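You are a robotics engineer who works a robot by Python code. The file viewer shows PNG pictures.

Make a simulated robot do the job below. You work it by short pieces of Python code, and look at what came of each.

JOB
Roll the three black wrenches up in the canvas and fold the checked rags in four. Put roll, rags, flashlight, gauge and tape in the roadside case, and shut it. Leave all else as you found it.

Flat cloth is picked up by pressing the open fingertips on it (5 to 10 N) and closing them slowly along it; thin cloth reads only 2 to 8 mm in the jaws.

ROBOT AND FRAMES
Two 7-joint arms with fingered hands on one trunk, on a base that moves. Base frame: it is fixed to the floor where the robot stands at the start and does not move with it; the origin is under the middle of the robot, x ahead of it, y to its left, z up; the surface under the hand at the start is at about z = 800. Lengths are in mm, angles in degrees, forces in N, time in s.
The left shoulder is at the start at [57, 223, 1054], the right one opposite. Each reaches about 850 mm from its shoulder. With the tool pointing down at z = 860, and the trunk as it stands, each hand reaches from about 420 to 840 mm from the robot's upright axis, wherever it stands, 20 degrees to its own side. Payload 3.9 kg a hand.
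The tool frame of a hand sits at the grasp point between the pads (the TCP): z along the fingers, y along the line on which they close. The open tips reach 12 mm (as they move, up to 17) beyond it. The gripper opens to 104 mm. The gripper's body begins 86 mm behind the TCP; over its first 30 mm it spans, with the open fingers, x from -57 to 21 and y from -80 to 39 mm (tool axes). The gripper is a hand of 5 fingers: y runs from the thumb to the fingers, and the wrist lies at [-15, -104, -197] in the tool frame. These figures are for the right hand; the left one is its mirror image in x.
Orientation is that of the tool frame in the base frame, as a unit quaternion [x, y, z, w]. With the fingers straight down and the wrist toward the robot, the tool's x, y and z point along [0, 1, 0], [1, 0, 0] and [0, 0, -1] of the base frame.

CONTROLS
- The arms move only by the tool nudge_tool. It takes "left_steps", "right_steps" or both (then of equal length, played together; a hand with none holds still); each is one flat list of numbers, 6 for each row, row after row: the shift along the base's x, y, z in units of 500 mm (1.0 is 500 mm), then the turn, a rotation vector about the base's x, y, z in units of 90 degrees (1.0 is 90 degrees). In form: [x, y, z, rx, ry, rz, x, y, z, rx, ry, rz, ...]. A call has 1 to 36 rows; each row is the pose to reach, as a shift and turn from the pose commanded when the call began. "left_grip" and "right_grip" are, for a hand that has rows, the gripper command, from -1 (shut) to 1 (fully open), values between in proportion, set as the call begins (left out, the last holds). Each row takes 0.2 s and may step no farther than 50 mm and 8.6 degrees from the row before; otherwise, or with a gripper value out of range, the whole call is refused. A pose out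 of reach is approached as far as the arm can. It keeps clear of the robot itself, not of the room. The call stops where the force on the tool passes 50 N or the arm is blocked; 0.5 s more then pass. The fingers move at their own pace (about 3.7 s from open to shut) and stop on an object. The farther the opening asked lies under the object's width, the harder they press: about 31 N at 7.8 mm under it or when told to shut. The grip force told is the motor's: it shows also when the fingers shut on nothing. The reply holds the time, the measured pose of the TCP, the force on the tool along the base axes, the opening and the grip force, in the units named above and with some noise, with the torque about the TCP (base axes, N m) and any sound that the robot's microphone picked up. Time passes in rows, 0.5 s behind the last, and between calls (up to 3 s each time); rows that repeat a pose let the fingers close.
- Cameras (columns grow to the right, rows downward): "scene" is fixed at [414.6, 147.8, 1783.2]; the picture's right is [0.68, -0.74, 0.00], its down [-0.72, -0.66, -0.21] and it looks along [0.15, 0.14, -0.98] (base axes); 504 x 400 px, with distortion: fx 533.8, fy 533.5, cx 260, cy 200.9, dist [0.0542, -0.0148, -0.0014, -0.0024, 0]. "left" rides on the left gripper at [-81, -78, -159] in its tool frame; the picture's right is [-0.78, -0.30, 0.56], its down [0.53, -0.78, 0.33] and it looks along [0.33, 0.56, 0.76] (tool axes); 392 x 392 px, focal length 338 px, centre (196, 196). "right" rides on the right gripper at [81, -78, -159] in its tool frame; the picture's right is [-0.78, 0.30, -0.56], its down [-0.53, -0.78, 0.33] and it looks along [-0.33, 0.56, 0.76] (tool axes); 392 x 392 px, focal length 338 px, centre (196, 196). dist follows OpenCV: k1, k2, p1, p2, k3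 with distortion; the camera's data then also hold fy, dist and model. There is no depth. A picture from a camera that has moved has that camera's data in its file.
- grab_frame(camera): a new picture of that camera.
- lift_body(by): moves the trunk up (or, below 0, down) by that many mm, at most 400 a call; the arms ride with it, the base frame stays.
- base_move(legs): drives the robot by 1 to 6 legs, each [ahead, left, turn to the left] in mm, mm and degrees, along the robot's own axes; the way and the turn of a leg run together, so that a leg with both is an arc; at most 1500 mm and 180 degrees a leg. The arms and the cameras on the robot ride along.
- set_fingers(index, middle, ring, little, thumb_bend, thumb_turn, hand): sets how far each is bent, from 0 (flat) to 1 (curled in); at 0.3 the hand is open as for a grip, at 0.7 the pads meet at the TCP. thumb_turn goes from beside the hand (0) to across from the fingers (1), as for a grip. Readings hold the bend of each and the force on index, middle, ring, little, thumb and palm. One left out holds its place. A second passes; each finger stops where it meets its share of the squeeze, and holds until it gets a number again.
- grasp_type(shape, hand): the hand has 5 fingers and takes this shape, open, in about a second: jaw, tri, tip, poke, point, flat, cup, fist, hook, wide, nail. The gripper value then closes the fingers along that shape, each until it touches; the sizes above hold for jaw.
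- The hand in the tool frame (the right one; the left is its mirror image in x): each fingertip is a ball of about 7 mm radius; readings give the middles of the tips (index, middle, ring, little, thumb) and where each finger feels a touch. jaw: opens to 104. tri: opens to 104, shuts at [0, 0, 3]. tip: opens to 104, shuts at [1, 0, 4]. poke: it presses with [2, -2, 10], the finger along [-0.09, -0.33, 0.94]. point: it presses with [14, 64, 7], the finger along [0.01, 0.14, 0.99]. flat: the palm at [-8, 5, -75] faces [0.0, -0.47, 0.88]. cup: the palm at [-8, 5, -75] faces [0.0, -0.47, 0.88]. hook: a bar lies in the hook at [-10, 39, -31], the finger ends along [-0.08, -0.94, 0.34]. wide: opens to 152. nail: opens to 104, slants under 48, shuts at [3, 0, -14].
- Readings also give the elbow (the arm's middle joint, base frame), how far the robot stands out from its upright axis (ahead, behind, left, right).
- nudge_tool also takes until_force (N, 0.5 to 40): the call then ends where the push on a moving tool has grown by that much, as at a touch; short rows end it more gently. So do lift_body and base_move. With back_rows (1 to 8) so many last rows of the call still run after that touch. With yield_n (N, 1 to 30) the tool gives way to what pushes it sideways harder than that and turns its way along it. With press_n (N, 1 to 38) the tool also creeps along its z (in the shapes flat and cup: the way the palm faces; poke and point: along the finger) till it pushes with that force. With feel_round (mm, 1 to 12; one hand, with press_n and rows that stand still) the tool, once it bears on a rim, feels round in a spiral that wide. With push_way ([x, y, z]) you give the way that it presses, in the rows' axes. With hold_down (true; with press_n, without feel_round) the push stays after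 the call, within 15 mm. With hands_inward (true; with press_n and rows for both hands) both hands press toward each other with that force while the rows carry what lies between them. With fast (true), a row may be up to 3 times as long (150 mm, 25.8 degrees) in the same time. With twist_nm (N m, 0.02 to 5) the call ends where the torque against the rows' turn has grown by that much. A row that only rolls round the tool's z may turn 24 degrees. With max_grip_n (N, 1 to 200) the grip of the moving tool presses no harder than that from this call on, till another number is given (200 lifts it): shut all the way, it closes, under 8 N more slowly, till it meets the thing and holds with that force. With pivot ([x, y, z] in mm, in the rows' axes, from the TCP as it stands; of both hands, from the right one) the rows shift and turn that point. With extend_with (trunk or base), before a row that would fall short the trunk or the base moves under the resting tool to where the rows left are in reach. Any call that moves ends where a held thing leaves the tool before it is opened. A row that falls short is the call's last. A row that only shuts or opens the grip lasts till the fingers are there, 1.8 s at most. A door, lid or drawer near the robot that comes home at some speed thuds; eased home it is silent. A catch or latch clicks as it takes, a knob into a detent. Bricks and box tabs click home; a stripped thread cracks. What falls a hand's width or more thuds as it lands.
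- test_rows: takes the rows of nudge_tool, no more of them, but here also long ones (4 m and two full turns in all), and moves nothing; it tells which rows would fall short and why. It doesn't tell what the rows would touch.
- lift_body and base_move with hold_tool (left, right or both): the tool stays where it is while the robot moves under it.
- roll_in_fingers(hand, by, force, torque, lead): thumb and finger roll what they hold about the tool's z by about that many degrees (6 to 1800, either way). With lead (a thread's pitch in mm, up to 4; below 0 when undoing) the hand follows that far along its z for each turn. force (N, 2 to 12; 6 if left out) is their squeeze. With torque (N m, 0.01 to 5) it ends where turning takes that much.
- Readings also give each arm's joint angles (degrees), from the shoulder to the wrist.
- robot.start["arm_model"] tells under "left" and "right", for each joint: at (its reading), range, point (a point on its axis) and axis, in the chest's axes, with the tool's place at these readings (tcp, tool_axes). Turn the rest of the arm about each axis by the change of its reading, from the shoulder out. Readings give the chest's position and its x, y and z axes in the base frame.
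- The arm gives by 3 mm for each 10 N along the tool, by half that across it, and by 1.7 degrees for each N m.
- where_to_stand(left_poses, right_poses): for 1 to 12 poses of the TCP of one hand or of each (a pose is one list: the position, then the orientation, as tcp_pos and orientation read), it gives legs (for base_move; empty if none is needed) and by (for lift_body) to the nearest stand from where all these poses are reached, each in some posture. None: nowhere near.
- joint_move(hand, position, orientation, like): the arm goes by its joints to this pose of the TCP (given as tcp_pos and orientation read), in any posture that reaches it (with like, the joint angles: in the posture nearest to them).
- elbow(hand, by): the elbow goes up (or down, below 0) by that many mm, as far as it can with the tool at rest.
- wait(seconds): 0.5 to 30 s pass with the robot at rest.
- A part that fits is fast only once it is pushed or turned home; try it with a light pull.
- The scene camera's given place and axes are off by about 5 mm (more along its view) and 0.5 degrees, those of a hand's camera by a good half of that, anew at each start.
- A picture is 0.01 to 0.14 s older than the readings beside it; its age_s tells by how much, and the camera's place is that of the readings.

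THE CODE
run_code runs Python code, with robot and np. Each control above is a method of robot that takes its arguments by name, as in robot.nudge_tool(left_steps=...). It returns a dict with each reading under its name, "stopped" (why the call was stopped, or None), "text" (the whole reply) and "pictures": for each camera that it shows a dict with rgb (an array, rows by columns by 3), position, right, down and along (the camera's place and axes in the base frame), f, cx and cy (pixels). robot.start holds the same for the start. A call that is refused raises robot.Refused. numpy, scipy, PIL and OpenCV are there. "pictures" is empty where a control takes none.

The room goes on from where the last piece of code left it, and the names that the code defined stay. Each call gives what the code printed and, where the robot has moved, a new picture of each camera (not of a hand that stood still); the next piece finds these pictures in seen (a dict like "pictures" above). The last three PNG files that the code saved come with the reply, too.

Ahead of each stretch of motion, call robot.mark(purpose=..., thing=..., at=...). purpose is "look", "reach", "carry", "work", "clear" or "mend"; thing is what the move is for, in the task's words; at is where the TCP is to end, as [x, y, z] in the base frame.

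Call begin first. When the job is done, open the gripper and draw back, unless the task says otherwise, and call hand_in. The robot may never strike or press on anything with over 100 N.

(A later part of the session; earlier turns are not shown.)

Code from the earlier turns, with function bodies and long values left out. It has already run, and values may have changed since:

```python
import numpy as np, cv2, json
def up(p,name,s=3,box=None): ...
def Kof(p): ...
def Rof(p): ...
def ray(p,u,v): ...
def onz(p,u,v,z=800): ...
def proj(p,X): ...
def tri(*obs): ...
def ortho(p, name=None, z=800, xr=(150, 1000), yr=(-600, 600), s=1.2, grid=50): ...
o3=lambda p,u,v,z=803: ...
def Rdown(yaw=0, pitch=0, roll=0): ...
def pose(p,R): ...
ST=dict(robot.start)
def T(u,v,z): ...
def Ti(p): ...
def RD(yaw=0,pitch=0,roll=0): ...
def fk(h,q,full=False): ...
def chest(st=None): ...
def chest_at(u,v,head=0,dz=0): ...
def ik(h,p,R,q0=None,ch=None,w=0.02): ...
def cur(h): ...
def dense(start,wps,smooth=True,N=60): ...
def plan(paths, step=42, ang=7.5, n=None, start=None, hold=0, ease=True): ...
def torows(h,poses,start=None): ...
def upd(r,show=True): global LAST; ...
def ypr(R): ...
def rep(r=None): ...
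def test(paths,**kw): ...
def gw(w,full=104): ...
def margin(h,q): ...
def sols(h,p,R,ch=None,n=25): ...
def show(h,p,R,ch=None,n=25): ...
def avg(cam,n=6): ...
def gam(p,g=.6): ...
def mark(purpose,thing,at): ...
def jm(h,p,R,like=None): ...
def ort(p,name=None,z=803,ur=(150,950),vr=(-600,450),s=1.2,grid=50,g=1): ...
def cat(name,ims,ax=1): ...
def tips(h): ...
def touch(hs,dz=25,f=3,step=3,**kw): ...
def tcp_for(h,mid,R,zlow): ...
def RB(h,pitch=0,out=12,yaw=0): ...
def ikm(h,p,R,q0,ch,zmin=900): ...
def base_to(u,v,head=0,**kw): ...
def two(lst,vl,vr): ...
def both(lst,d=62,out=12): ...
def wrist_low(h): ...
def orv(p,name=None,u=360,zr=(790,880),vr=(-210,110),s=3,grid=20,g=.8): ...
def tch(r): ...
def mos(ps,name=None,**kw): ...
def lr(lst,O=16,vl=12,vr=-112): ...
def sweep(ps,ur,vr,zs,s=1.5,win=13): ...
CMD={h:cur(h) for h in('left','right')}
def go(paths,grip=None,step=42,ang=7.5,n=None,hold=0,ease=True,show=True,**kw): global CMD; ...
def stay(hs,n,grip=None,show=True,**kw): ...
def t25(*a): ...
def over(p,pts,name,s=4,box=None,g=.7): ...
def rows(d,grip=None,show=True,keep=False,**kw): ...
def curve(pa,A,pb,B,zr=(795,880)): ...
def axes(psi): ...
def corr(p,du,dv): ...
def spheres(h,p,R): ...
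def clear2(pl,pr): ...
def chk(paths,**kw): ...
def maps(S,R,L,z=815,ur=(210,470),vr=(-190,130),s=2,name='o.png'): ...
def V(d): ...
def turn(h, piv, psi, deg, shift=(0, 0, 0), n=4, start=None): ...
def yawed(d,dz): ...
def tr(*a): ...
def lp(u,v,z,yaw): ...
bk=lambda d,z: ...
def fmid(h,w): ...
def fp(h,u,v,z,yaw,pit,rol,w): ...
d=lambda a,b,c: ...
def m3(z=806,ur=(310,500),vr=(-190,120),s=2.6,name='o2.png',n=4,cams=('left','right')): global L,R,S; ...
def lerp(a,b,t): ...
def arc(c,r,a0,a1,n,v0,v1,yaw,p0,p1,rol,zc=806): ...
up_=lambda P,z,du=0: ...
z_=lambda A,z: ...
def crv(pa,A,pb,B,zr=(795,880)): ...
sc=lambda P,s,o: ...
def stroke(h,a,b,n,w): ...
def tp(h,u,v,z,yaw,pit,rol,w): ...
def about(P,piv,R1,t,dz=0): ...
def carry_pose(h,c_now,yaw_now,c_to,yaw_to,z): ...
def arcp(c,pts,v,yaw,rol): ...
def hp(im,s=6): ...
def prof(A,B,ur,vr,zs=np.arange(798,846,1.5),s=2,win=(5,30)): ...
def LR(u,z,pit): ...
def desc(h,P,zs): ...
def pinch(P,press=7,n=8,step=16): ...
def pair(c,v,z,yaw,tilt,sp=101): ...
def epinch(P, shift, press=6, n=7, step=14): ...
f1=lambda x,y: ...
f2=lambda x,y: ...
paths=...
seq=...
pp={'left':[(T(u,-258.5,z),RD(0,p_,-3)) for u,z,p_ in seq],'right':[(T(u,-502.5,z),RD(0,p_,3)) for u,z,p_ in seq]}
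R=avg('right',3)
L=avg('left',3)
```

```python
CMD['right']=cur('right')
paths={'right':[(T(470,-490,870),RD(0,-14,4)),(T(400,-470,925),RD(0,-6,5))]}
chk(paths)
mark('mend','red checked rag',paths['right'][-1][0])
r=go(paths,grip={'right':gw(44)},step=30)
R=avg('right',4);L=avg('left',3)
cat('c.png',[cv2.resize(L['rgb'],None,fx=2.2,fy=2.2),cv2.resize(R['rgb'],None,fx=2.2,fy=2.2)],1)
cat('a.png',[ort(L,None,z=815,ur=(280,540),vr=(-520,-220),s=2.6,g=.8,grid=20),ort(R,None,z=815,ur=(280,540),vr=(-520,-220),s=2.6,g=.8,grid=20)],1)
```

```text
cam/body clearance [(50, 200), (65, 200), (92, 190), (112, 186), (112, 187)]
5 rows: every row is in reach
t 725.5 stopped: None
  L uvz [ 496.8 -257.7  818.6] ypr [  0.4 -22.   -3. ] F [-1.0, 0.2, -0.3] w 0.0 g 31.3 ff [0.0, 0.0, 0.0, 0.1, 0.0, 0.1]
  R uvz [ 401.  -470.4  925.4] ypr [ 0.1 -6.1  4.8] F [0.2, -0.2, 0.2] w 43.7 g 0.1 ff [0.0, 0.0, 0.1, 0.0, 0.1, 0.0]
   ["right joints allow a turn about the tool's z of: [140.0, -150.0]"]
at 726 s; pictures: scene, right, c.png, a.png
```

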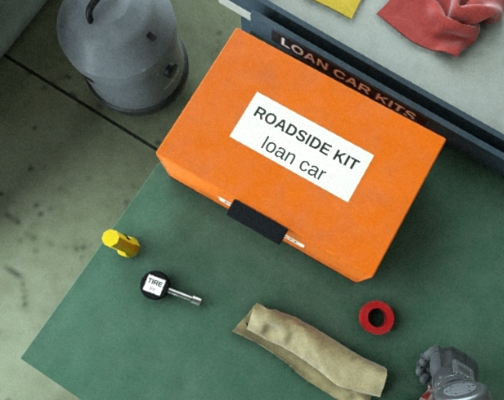

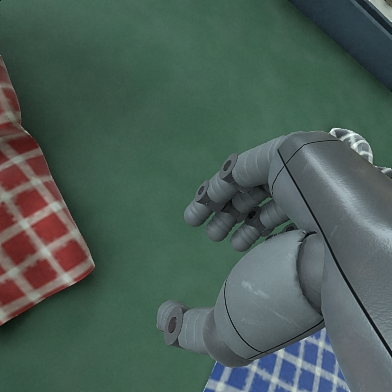

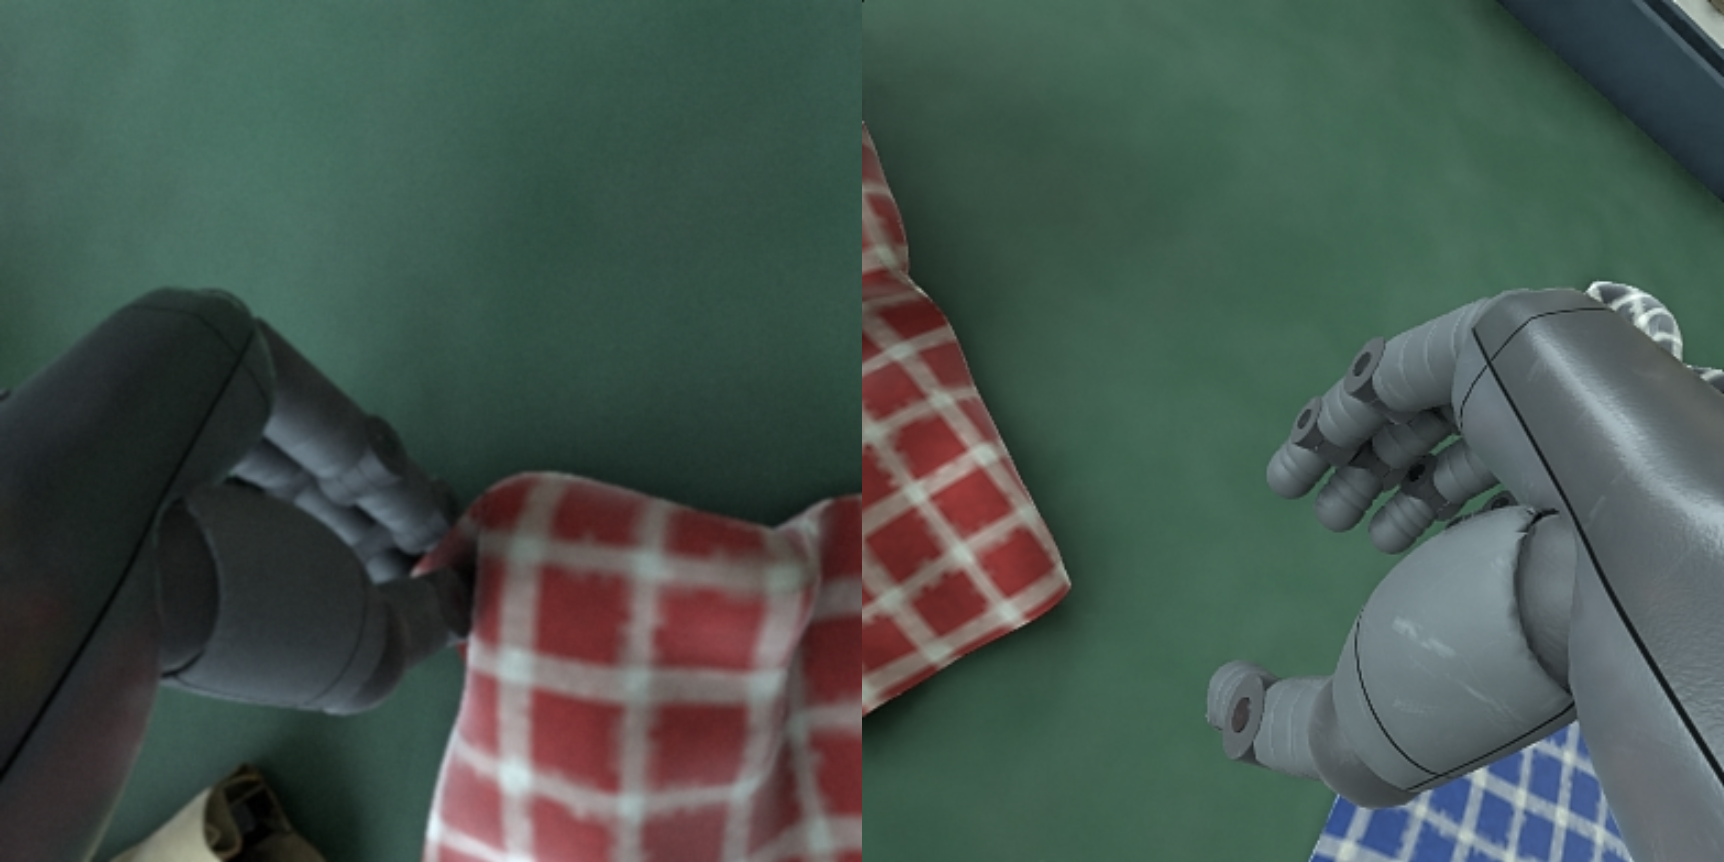

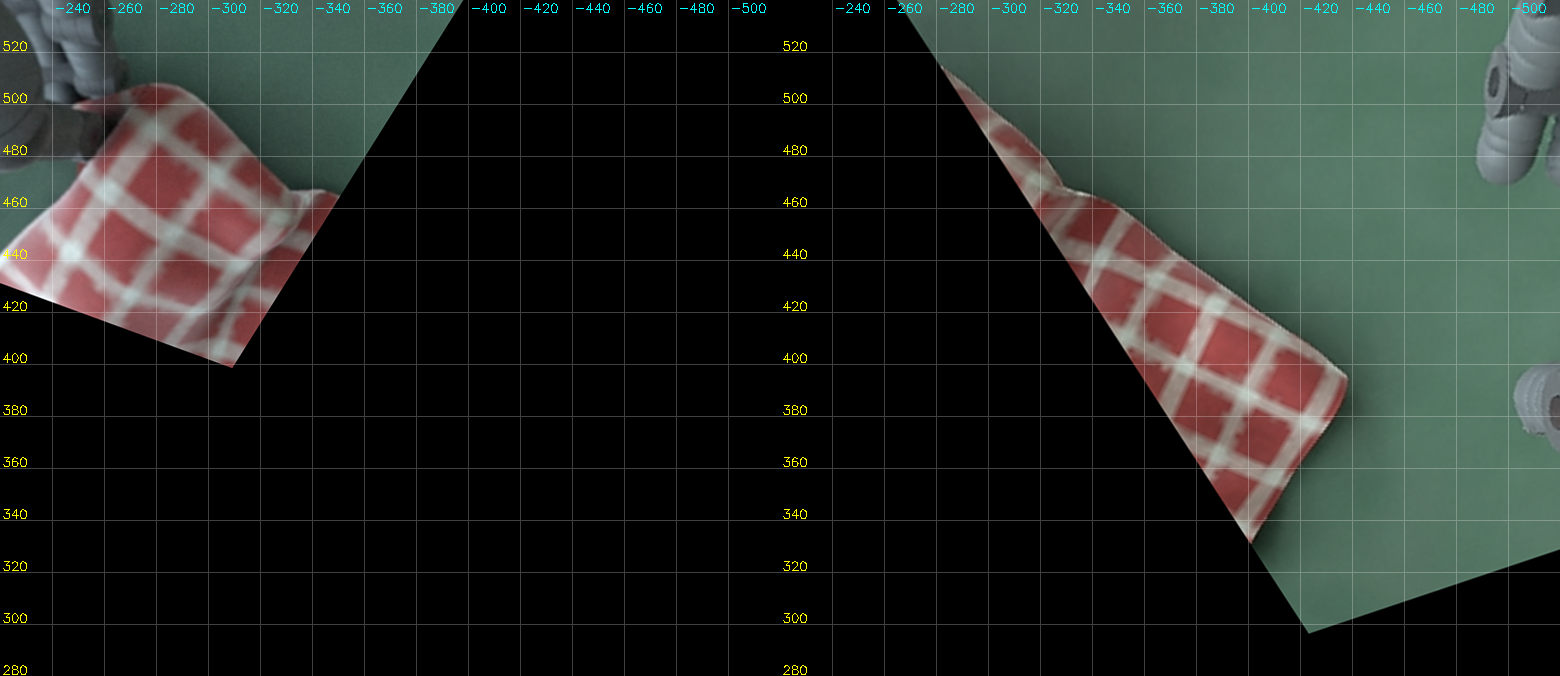

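```python
for h in('left','right'): CMD[h]=cur(h)
pl,Rl=CMD['left']
mark('clear','red checked rag',pl+d(0,20,50))
r=rows({'left':[(pl+d(a,b,z),Rl) for a,b,z in ((0,0,0),(0,0,0),(2,2,1),(4,6,4),(6,14,14),(6,22,36))]},grip={'left':gw(50)},keep=True,show=False)
paths={'left':[(T(450,-225,895),RD(-20,-12,-3)),(T(345,-270,900),RD(-70,-3,0)),(T(300,-335,885),RD(-112,0,0))],
       'right':[(T(398,-470,920),RD(12,-4,4)),(T(392,-462,905),RD(38,-2,2)),(T(385,-435,885),RD(60,0,0))]}
chk(paths)
mark('reach','right end of the folded red strip',paths['right'][-1][0])
r=go(paths,grip={'right':gw(50)})
R=avg('right',4);L=avg('left',4)
cat('c.png',[cv2.resize(L['rgb'],None,fx=2.2,fy=2.2),cv2.resize(R['rgb'],None,fx=2.2,fy=2.2)],1)
cat('a.png',[ort(L,None,z=806,ur=(240,540),vr=(-500,-180),s=2.6,g=.8,grid=20),ort(R,None,z=806,ur=(240,540),vr=(-500,-180),s=2.6,g=.8,grid=20)],1)
```

```text
cam/body clearance [(124, 210), (108, 210), (102, 206), (106, 198), (114, 185), (122, 171), (132, 155), (141, 139), (151, 124), (148, 111), (136, 99), (124, 88), (112, 78), (100, 69), (88, 62), (76, 56), (72, 53)]
17 rows: every row is in reach
t 732.0 stopped: None
  L uvz [ 299.1 -336.2  884.8] ypr [-112.2    0.1    0.1] F [-1.2, 0.3, 0.1] w 50.6 g 0.0 ff [0.1, 0.0, 0.0, 0.0, 0.0, 0.0]
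  R uvz [ 383.8 -434.6  885.5] ypr [60.  -0.1  0.3] F [0.1, -0.4, 0.2] w 48.3 g 0.0 ff [0.0, 0.0, 0.0, 0.0, 0.0, 0.1]
   ["left joints allow a turn about the tool's z of: [140.0, -230.0]", "right joints allow a turn about the tool's z of: [190.0, -160.0]"]
at 732 s; pictures: scene, right, left, c.png, a.png
```

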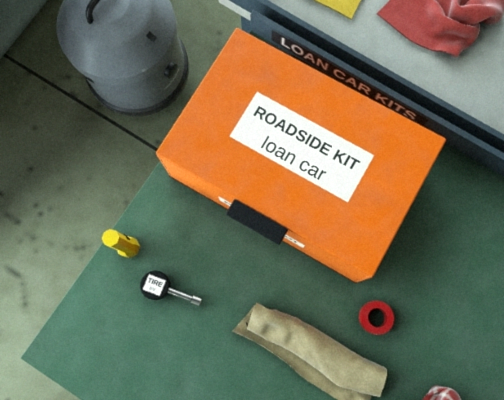

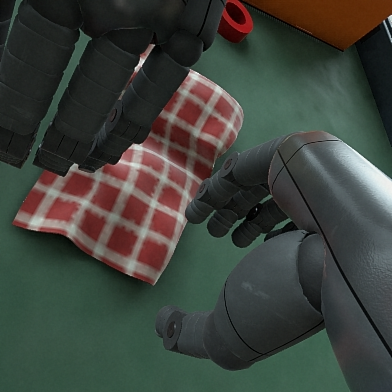

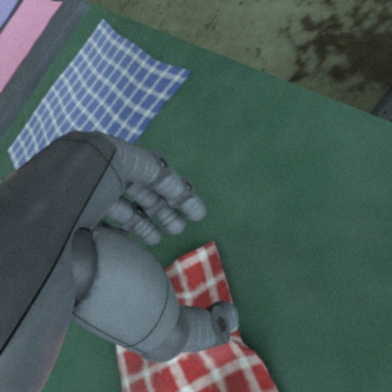

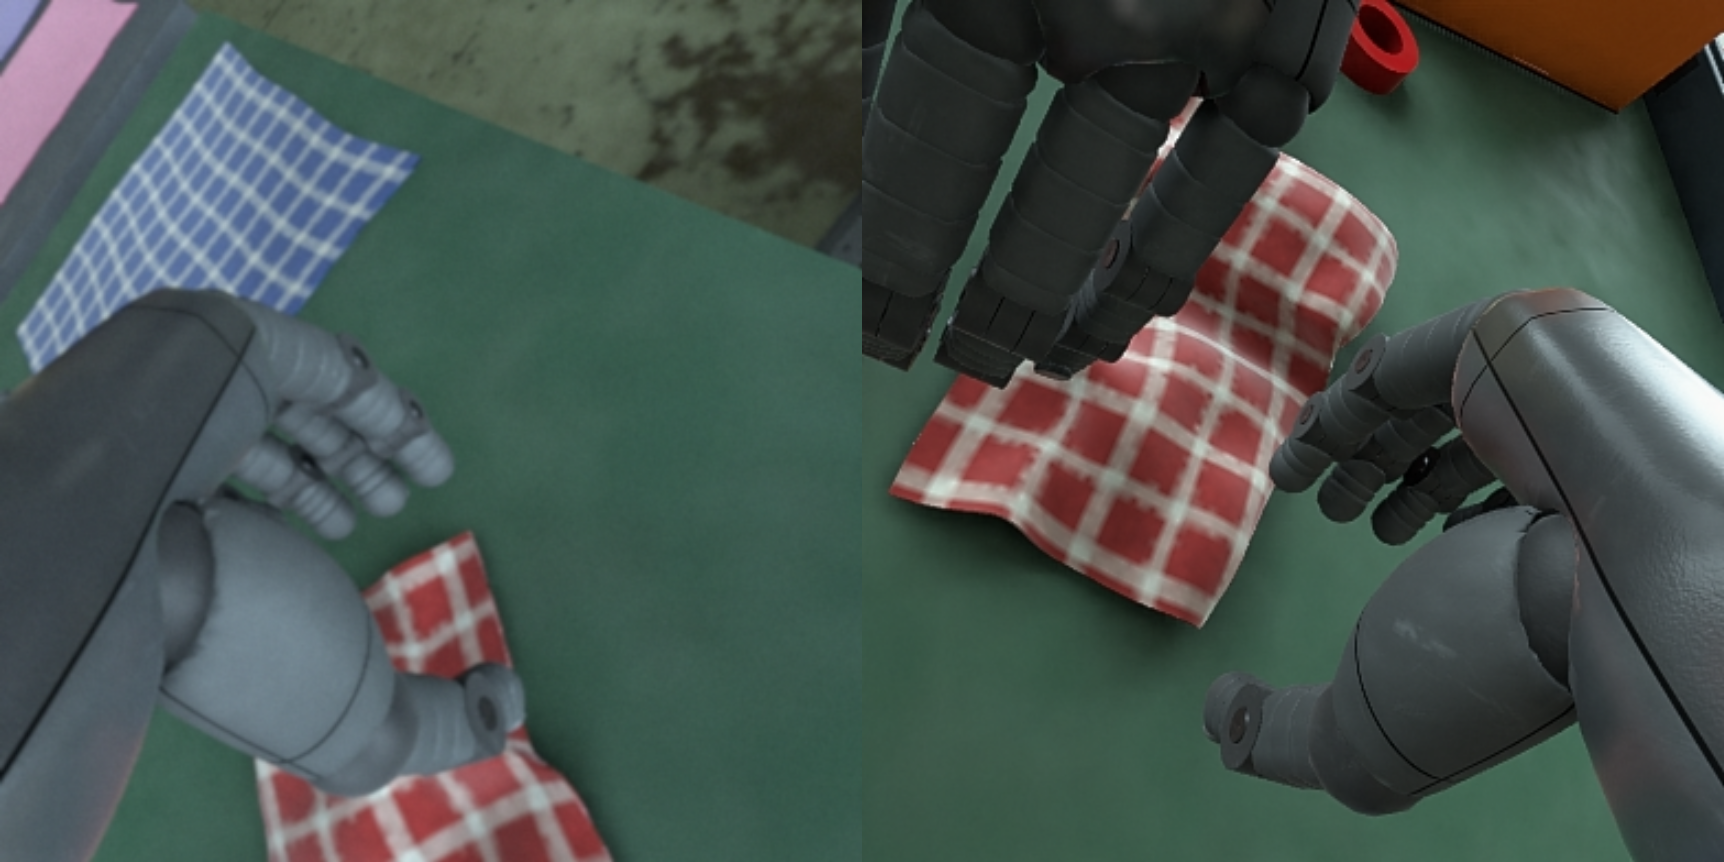

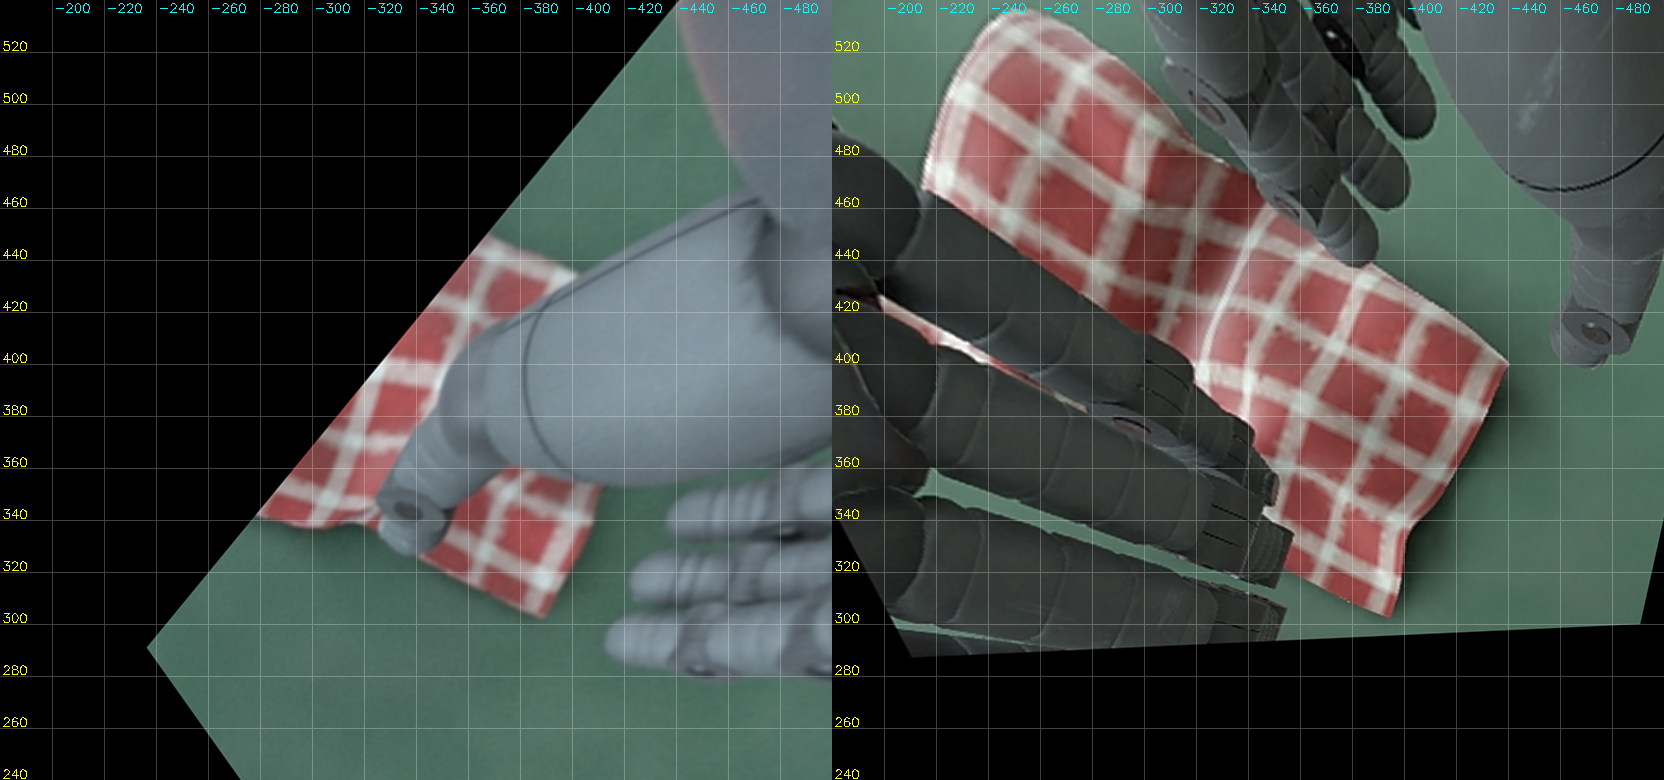

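```python
for h in('left','right'): CMD[h]=cur(h)
paths={'left':[(T(340,-255,895),RD(-70,-1,-1)),(T(385,-190,900),RD(-20,-2,-4))],
       'right':[(T(362,-425,885),RD(20,0,2)),(T(345,-395,880),RD(-15,0,4))]}
chk(paths)
mark('mend','near corners of the red checked rag',paths['right'][-1][0])
r=go(paths,grip={'right':gw(42),'left':gw(42)})
R=avg('right',4);L=avg('left',4)
cat('c.png',[cv2.resize(L['rgb'],None,fx=2.2,fy=2.2),cv2.resize(R['rgb'],None,fx=2.2,fy=2.2)],1)
cat('a.png',[ort(L,None,z=810,ur=(260,540),vr=(-460,-150),s=2.6,g=.8,grid=20),ort(R,None,z=810,ur=(260,540),vr=(-460,-150),s=2.6,g=.8,grid=20)],1)
```

```text
cam/body clearance [(75, 52), (82, 53), (88, 56), (95, 64), (102, 74), (108, 87), (112, 101), (100, 114), (87, 127), (74, 140), (60, 153), (46, 165), (33, 174), (28, 175)]
14 rows: every row is in reach
t 735.9 stopped: None
  L uvz [ 384.8 -190.4  899.6] ypr [-19.8  -2.   -4.2] F [-1.1, 0.2, -0.1] w 43.3 g 0.0 ff [0.1, 0.0, 0.0, 0.1, 0.0, 0.0]
  R uvz [ 345.2 -394.2  880. ] ypr [-15.1   0.    3.7] F [0.0, -0.2, 0.3] w 42.4 g 0.0 ff [0.1, 0.0, 0.1, 0.1, 0.0, 0.1]
   ["left joints allow a turn about the tool's z of: [180.0, -160.0]", "right joints allow a turn about the tool's z of: [80.0, -250.0]"]
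at 736 s; pictures: scene, right, left, c.png, a.png
```

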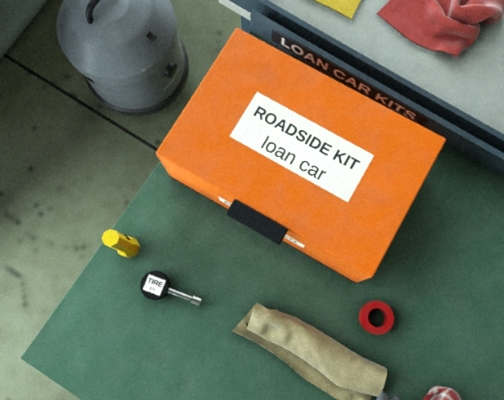

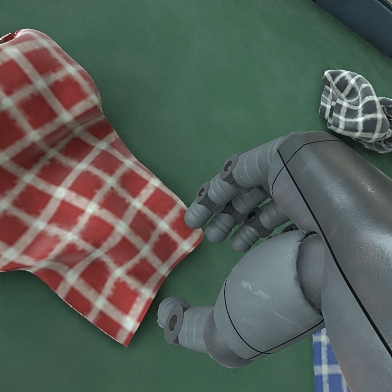

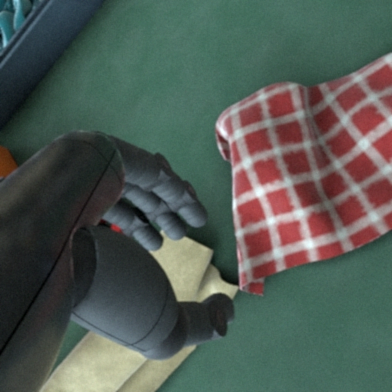

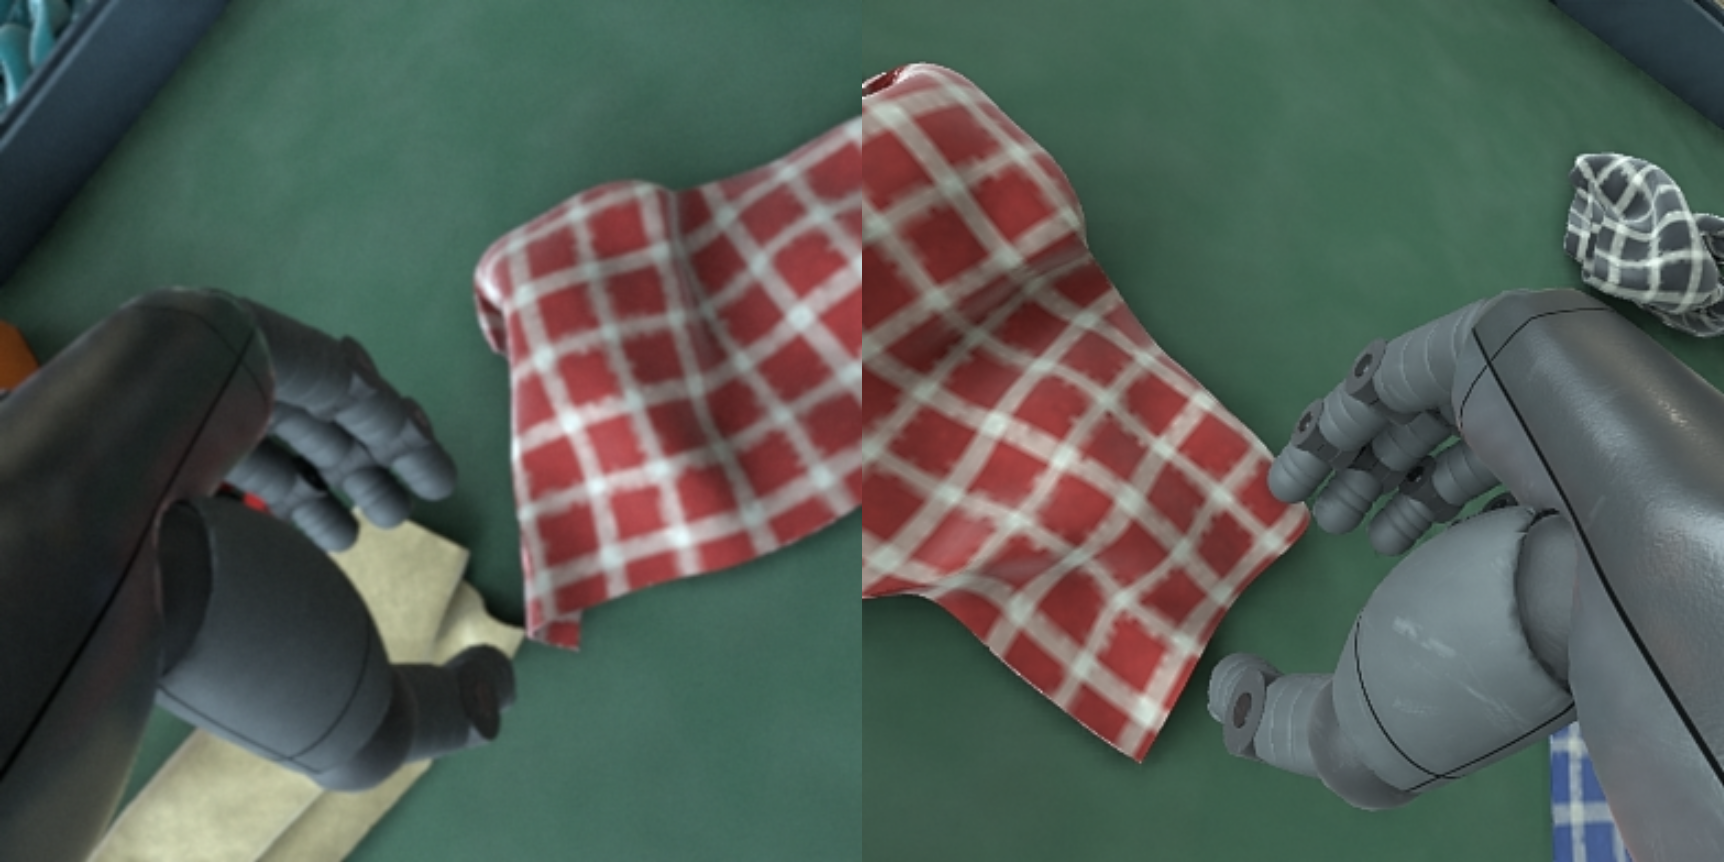

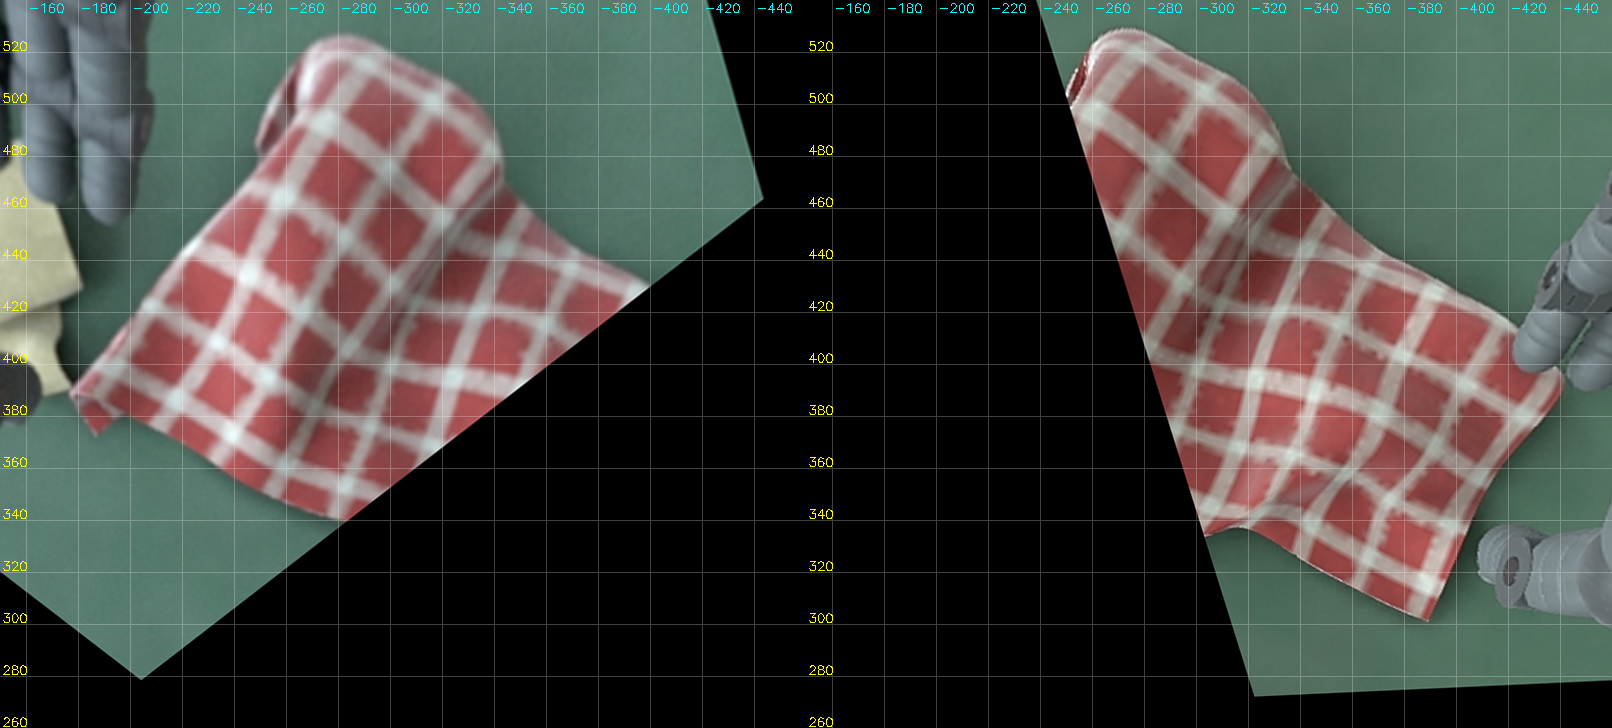

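```python
R=avg('right',4);L=avg('left',4);S=avg('scene',4)
cat('a.png',[cv2.resize(gam(L,.8)['rgb'],None,fx=2,fy=2,interpolation=cv2.INTER_CUBIC),cv2.resize(gam(R,.8)['rgb'],None,fx=2,fy=2,interpolation=cv2.INTER_CUBIC)])
up(S,'s.png',2)
m3(z=806,ur=(250,640),vr=(-520,-100),s=1.8,name='o2.png')
for h in ['left','right']: print(h,Ti(cur(h)[0]),ST[h+'_width'])
```

```text
left [ 384.8 -190.4  899.6] 43.3
right [ 345.2 -394.2  880. ] 42.4
at 736 s; pictures: a.png, s.png, o2.png
```

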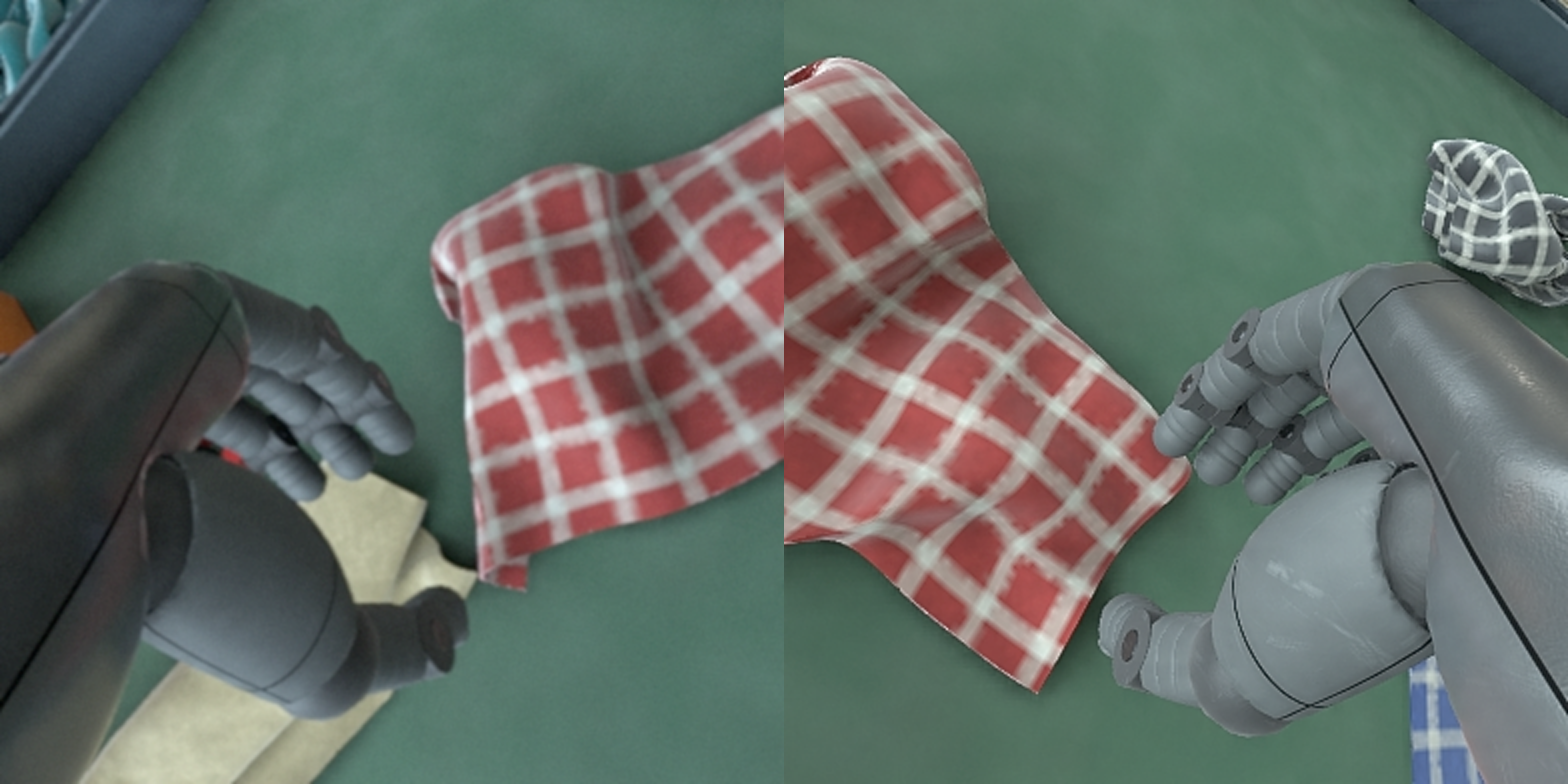

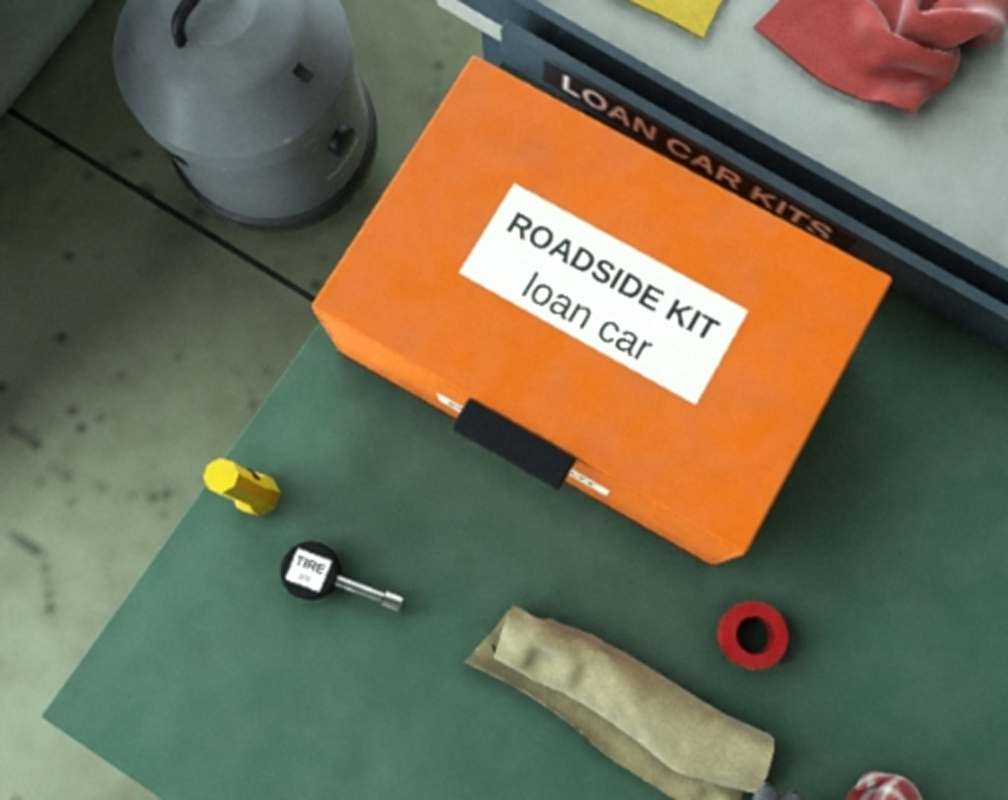

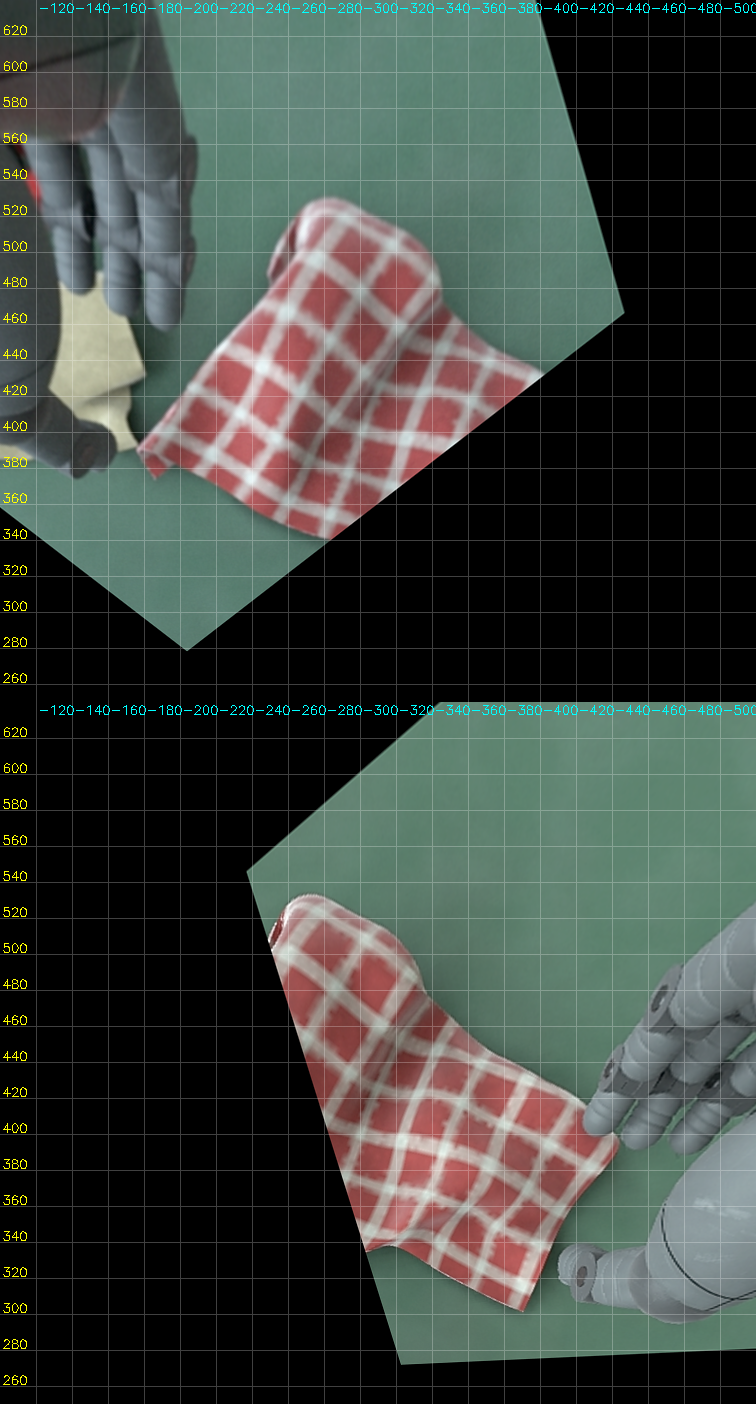

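```python
for yl,yr,rl in [(-30,-27,6),(-35,-20,5),(-35,-20,7),(-33,-22,7),(-38,-18,4)]:
    PL=tp('left',384,-207,809,yl,1,-rl,42);PR=tp('right',317,-374,809,yr,1,rl,42)
    print(yl,yr,rl,clear2(PL,PR),Ti(PL[0]).round(),Ti(PR[0]).round())
    for h,P in (('left',PL),('right',PR)):
        print('   ',np.array([Ti(P[0]+P[1].apply(x)) for x in ST[h+'_fingertips']]).round().tolist())
print(ST['left_joints'] if 'left_joints' in ST else [k for k in ST])
```

```text
-30 -27 6 (6, 151) [ 409. -221.  812.] [ 343. -387.  812.]
    [[431.0, -241.0, 809.0], [439.0, -225.0, 807.0], [448.0, -212.0, 809.0], [458.0, -198.0, 820.0], [385.0, -207.0, 810.0]]
    [[370.0, -395.0, 810.0], [363.0, -410.0, 807.0], [356.0, -424.0, 810.0], [351.0, -441.0, 821.0], [318.0, -374.0, 809.0]]
-35 -20 5 (11, 139) [ 408. -223.  812.] [ 344. -384.  812.]
    [[428.0, -245.0, 809.0], [437.0, -230.0, 807.0], [447.0, -217.0, 809.0], [458.0, -205.0, 821.0], [385.0, -207.0, 810.0]]
    [[372.0, -388.0, 809.0], [367.0, -404.0, 807.0], [362.0, -419.0, 811.0], [359.0, -436.0, 821.0], [318.0, -374.0, 809.0]]
-35 -20 7 (22, 141) [ 408. -223.  812.] [ 344. -384.  812.]
    [[428.0, -245.0, 809.0], [437.0, -230.0, 807.0], [447.0, -217.0, 808.0], [458.0, -205.0, 819.0], [385.0, -207.0, 810.0]]
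    [[372.0, -388.0, 810.0], [367.0, -404.0, 806.0], [362.0, -419.0, 810.0], [359.0, -436.0, 820.0], [318.0, -374.0, 809.0]]
-33 -22 7 (18, 146) [ 408. -222.  812.] [ 344. -385.  812.]
    [[429.0, -243.0, 809.0], [438.0, -228.0, 807.0], [448.0, -215.0, 808.0], [458.0, -202.0, 819.0], [385.0, -207.0, 810.0]]
    [[372.0, -390.0, 810.0], [366.0, -405.0, 806.0], [360.0, -421.0, 810.0], [356.0, -438.0, 820.0], [318.0, -374.0, 809.0]]
-38 -18 4 (11, 132) [ 407. -225.  812.] [ 344. -383.  812.]
    [[426.0, -247.0, 809.0], [436.0, -233.0, 807.0], [447.0, -221.0, 810.0], [458.0, -209.0, 821.0], [385.0, -207.0, 810.0]]
    [[373.0, -386.0, 809.0], [368.0, -402.0, 807.0], [364.0, -418.0, 811.0], [361.0, -434.0, 822.0], [318.0, -374.0, 809.0]]
['stopped', 'text', 'time', 'left_tcp_pos', 'left_orientation', 'left_ft_force', 'left_wrist_torque', 'left_width', 'left_gripper_force', 'left_shape', 'left_bend', 'left_finger forces', 'left_fingertips', 'left_joint angles', 'left_elbow', 'right_tcp_pos', 'right_orientation', 'right_ft_force', 'right_wrist_torque', 'right_width', 'right_gripper_force', 'right_shape', 'right_bend', 'right_finger forces', 'right_fingertips', 'right_joint angles', 'right_elbow', 'trunk travel left (down, up)', 'robot x, y, heading', 'stands out', 'chest position', 'chest axes', 'pictures', 'arm_model', 'left_mean force', 'right_mean force', "right joints allow a turn about the tool's z of", 'right_touch', 'stopped in row 11 (right hand)', 'stopped in row 8 (right hand)', "left joints allow a turn about the tool's z of", 'left_touch', 'stopped in row 7 (right hand)', 'left hand out of reach, approached as far as the arm can', 'stopped in row 8 (left hand)', 'stopped in row 4 (right hand)', 'stopped in row 6 (right hand)', 'stopped in row 5 (right hand)', 'stopped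 in row 3 (right hand)', 'stopped in row 5 (left hand)', 'stopped in row 4 (left hand)', 'right hand out of reach, approached as far as the arm can', 'cut short']
at 736 s; pictures: none, as the robot has not moved
```

```python
PL=tp('left',384,-208,809.5,-35,2,-5,42);PR=tp('right',317,-374,809.5,-20,2,5,42)
mark('reach','red checked rag',PL[0])
up_=lambda P,z:(P[0]+[0,0,z],P[1])
r=go({'left':[up_(PL,28),up_(PL,10)],'right':[up_(PR,28),up_(PR,10)]},step=30,show=False)
r=pinch({'left':PL,'right':PR})
R=avg('right',3);L=avg('left',3)
cat('a.png',[cv2.resize(gam(L,.8)['rgb'],None,fx=2,fy=2,interpolation=cv2.INTER_CUBIC),cv2.resize(gam(R,.8)['rgb'],None,fx=2,fy=2,interpolation=cv2.INTER_CUBIC)])
```

```text
left [[426.5, -246.9, 811.8], [437.5, -231.9, 809.9], [384.4, -208.4, 810.2]]
right [[372.3, -388.3, 810.9], [367.1, -403.8, 808.3], [317.9, -374.2, 809.8]]
t 743.3 stopped: None
  L uvz [ 408.2 -225.2  814.4] ypr [-34.9   2.2  -5.1] F [-0.1, 0.4, 6.5] w 0.0 g 31.3 ff [0.0, 0.1, 0.0, 0.1, 0.1, 0.0]
  R uvz [ 344.6 -383.5  813.6] ypr [-20.1   2.    5.2] F [0.8, -0.2, 6.6] w 0.0 g 30.8 ff [0.0, 0.0, 0.0, 0.0, 0.0, 0.1]
   ["left joints allow a turn about the tool's z of: [170.0, -160.0]", "right joints allow a turn about the tool's z of: [70.0, -90.0]"]
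at 743 s; pictures: scene, right, left, a.png
```

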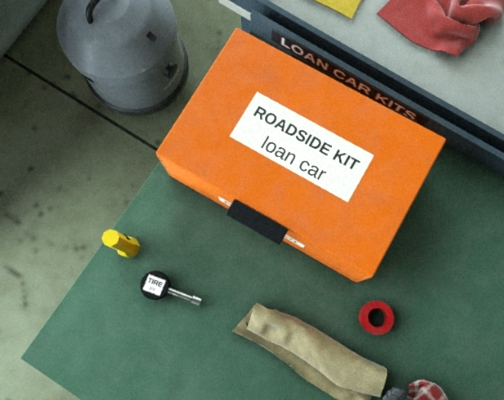

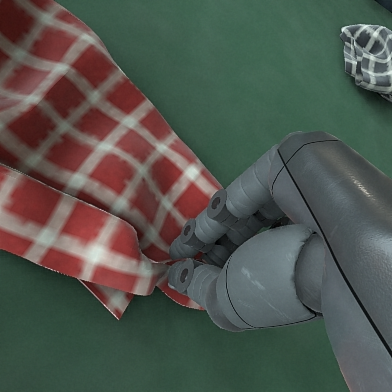

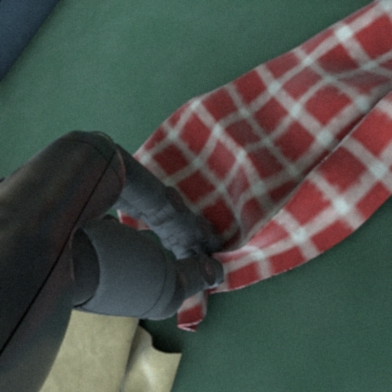

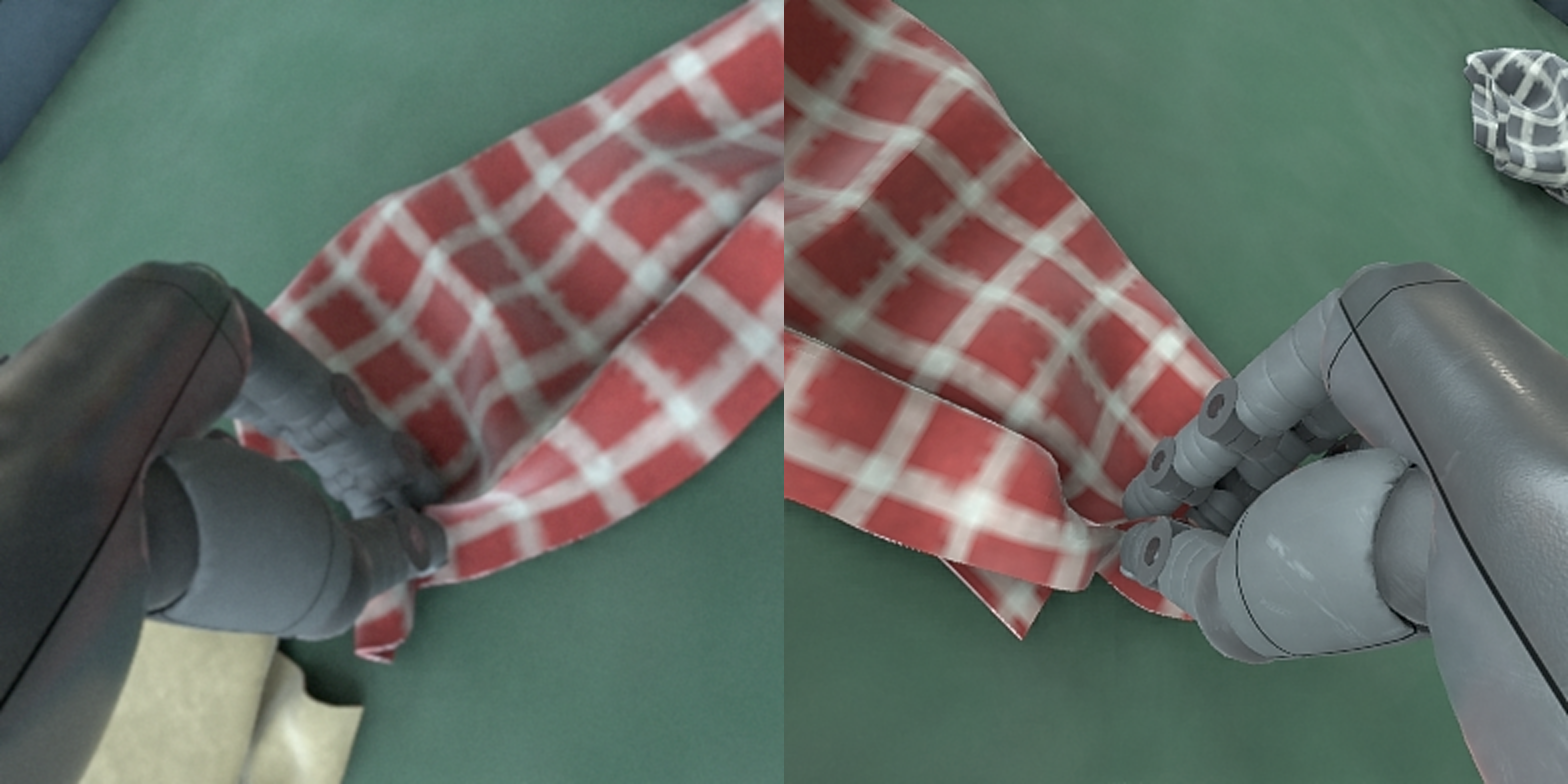

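```python
PL=(T(392,-258,935),RD(-12,0,-5));PR=(T(370,-452,935),RD(-3,0,5))
mark('work','red checked rag',PL[0])
pa={'left':[(T(406,-228,850),RD(-32,2,-5)),PL],'right':[(T(348,-392,850),RD(-18,2,5)),PR]}
chk(pa,step=28)
r=go(pa,step=28)
R=avg('right',3);L=avg('left',3)
def both(name='a.png',g=.8):
    global R,L
    R=avg('right',3);L=avg('left',3)
    cat(name,[cv2.resize(gam(L,g)['rgb'],None,fx=2,fy=2,interpolation=cv2.INTER_CUBIC),cv2.resize(gam(R,g)['rgb'],None,fx=2,fy=2,interpolation=cv2.INTER_CUBIC)])
both()
```

```text
cam/body clearance [(10, 138), (11, 141), (11, 145), (13, 150), (16, 155), (20, 162), (22, 165)]
7 rows: every row is in reach
t 745.1 stopped: None
  L uvz [ 391.1 -258.9  931.6] ypr [-12.2  -0.1  -5. ] F [-1.4, -2.5, -0.1] w 0.0 g 30.8 ff [0.0, 0.0, 0.1, 0.0, 0.0, 0.1]
  R uvz [ 369.4 -452.9  931.6] ypr [-2.8  0.1  4.9] F [0.0, 2.1, 0.3] w 0.0 g 30.9 ff [0.0, 0.0, 0.1, 0.0, 0.0, 0.0]
   ["left joints allow a turn about the tool's z of: [200.0, -150.0]", "right joints allow a turn about the tool's z of: [130.0, -220.0]"]
at 746 s; pictures: scene, right, left, a.png
```

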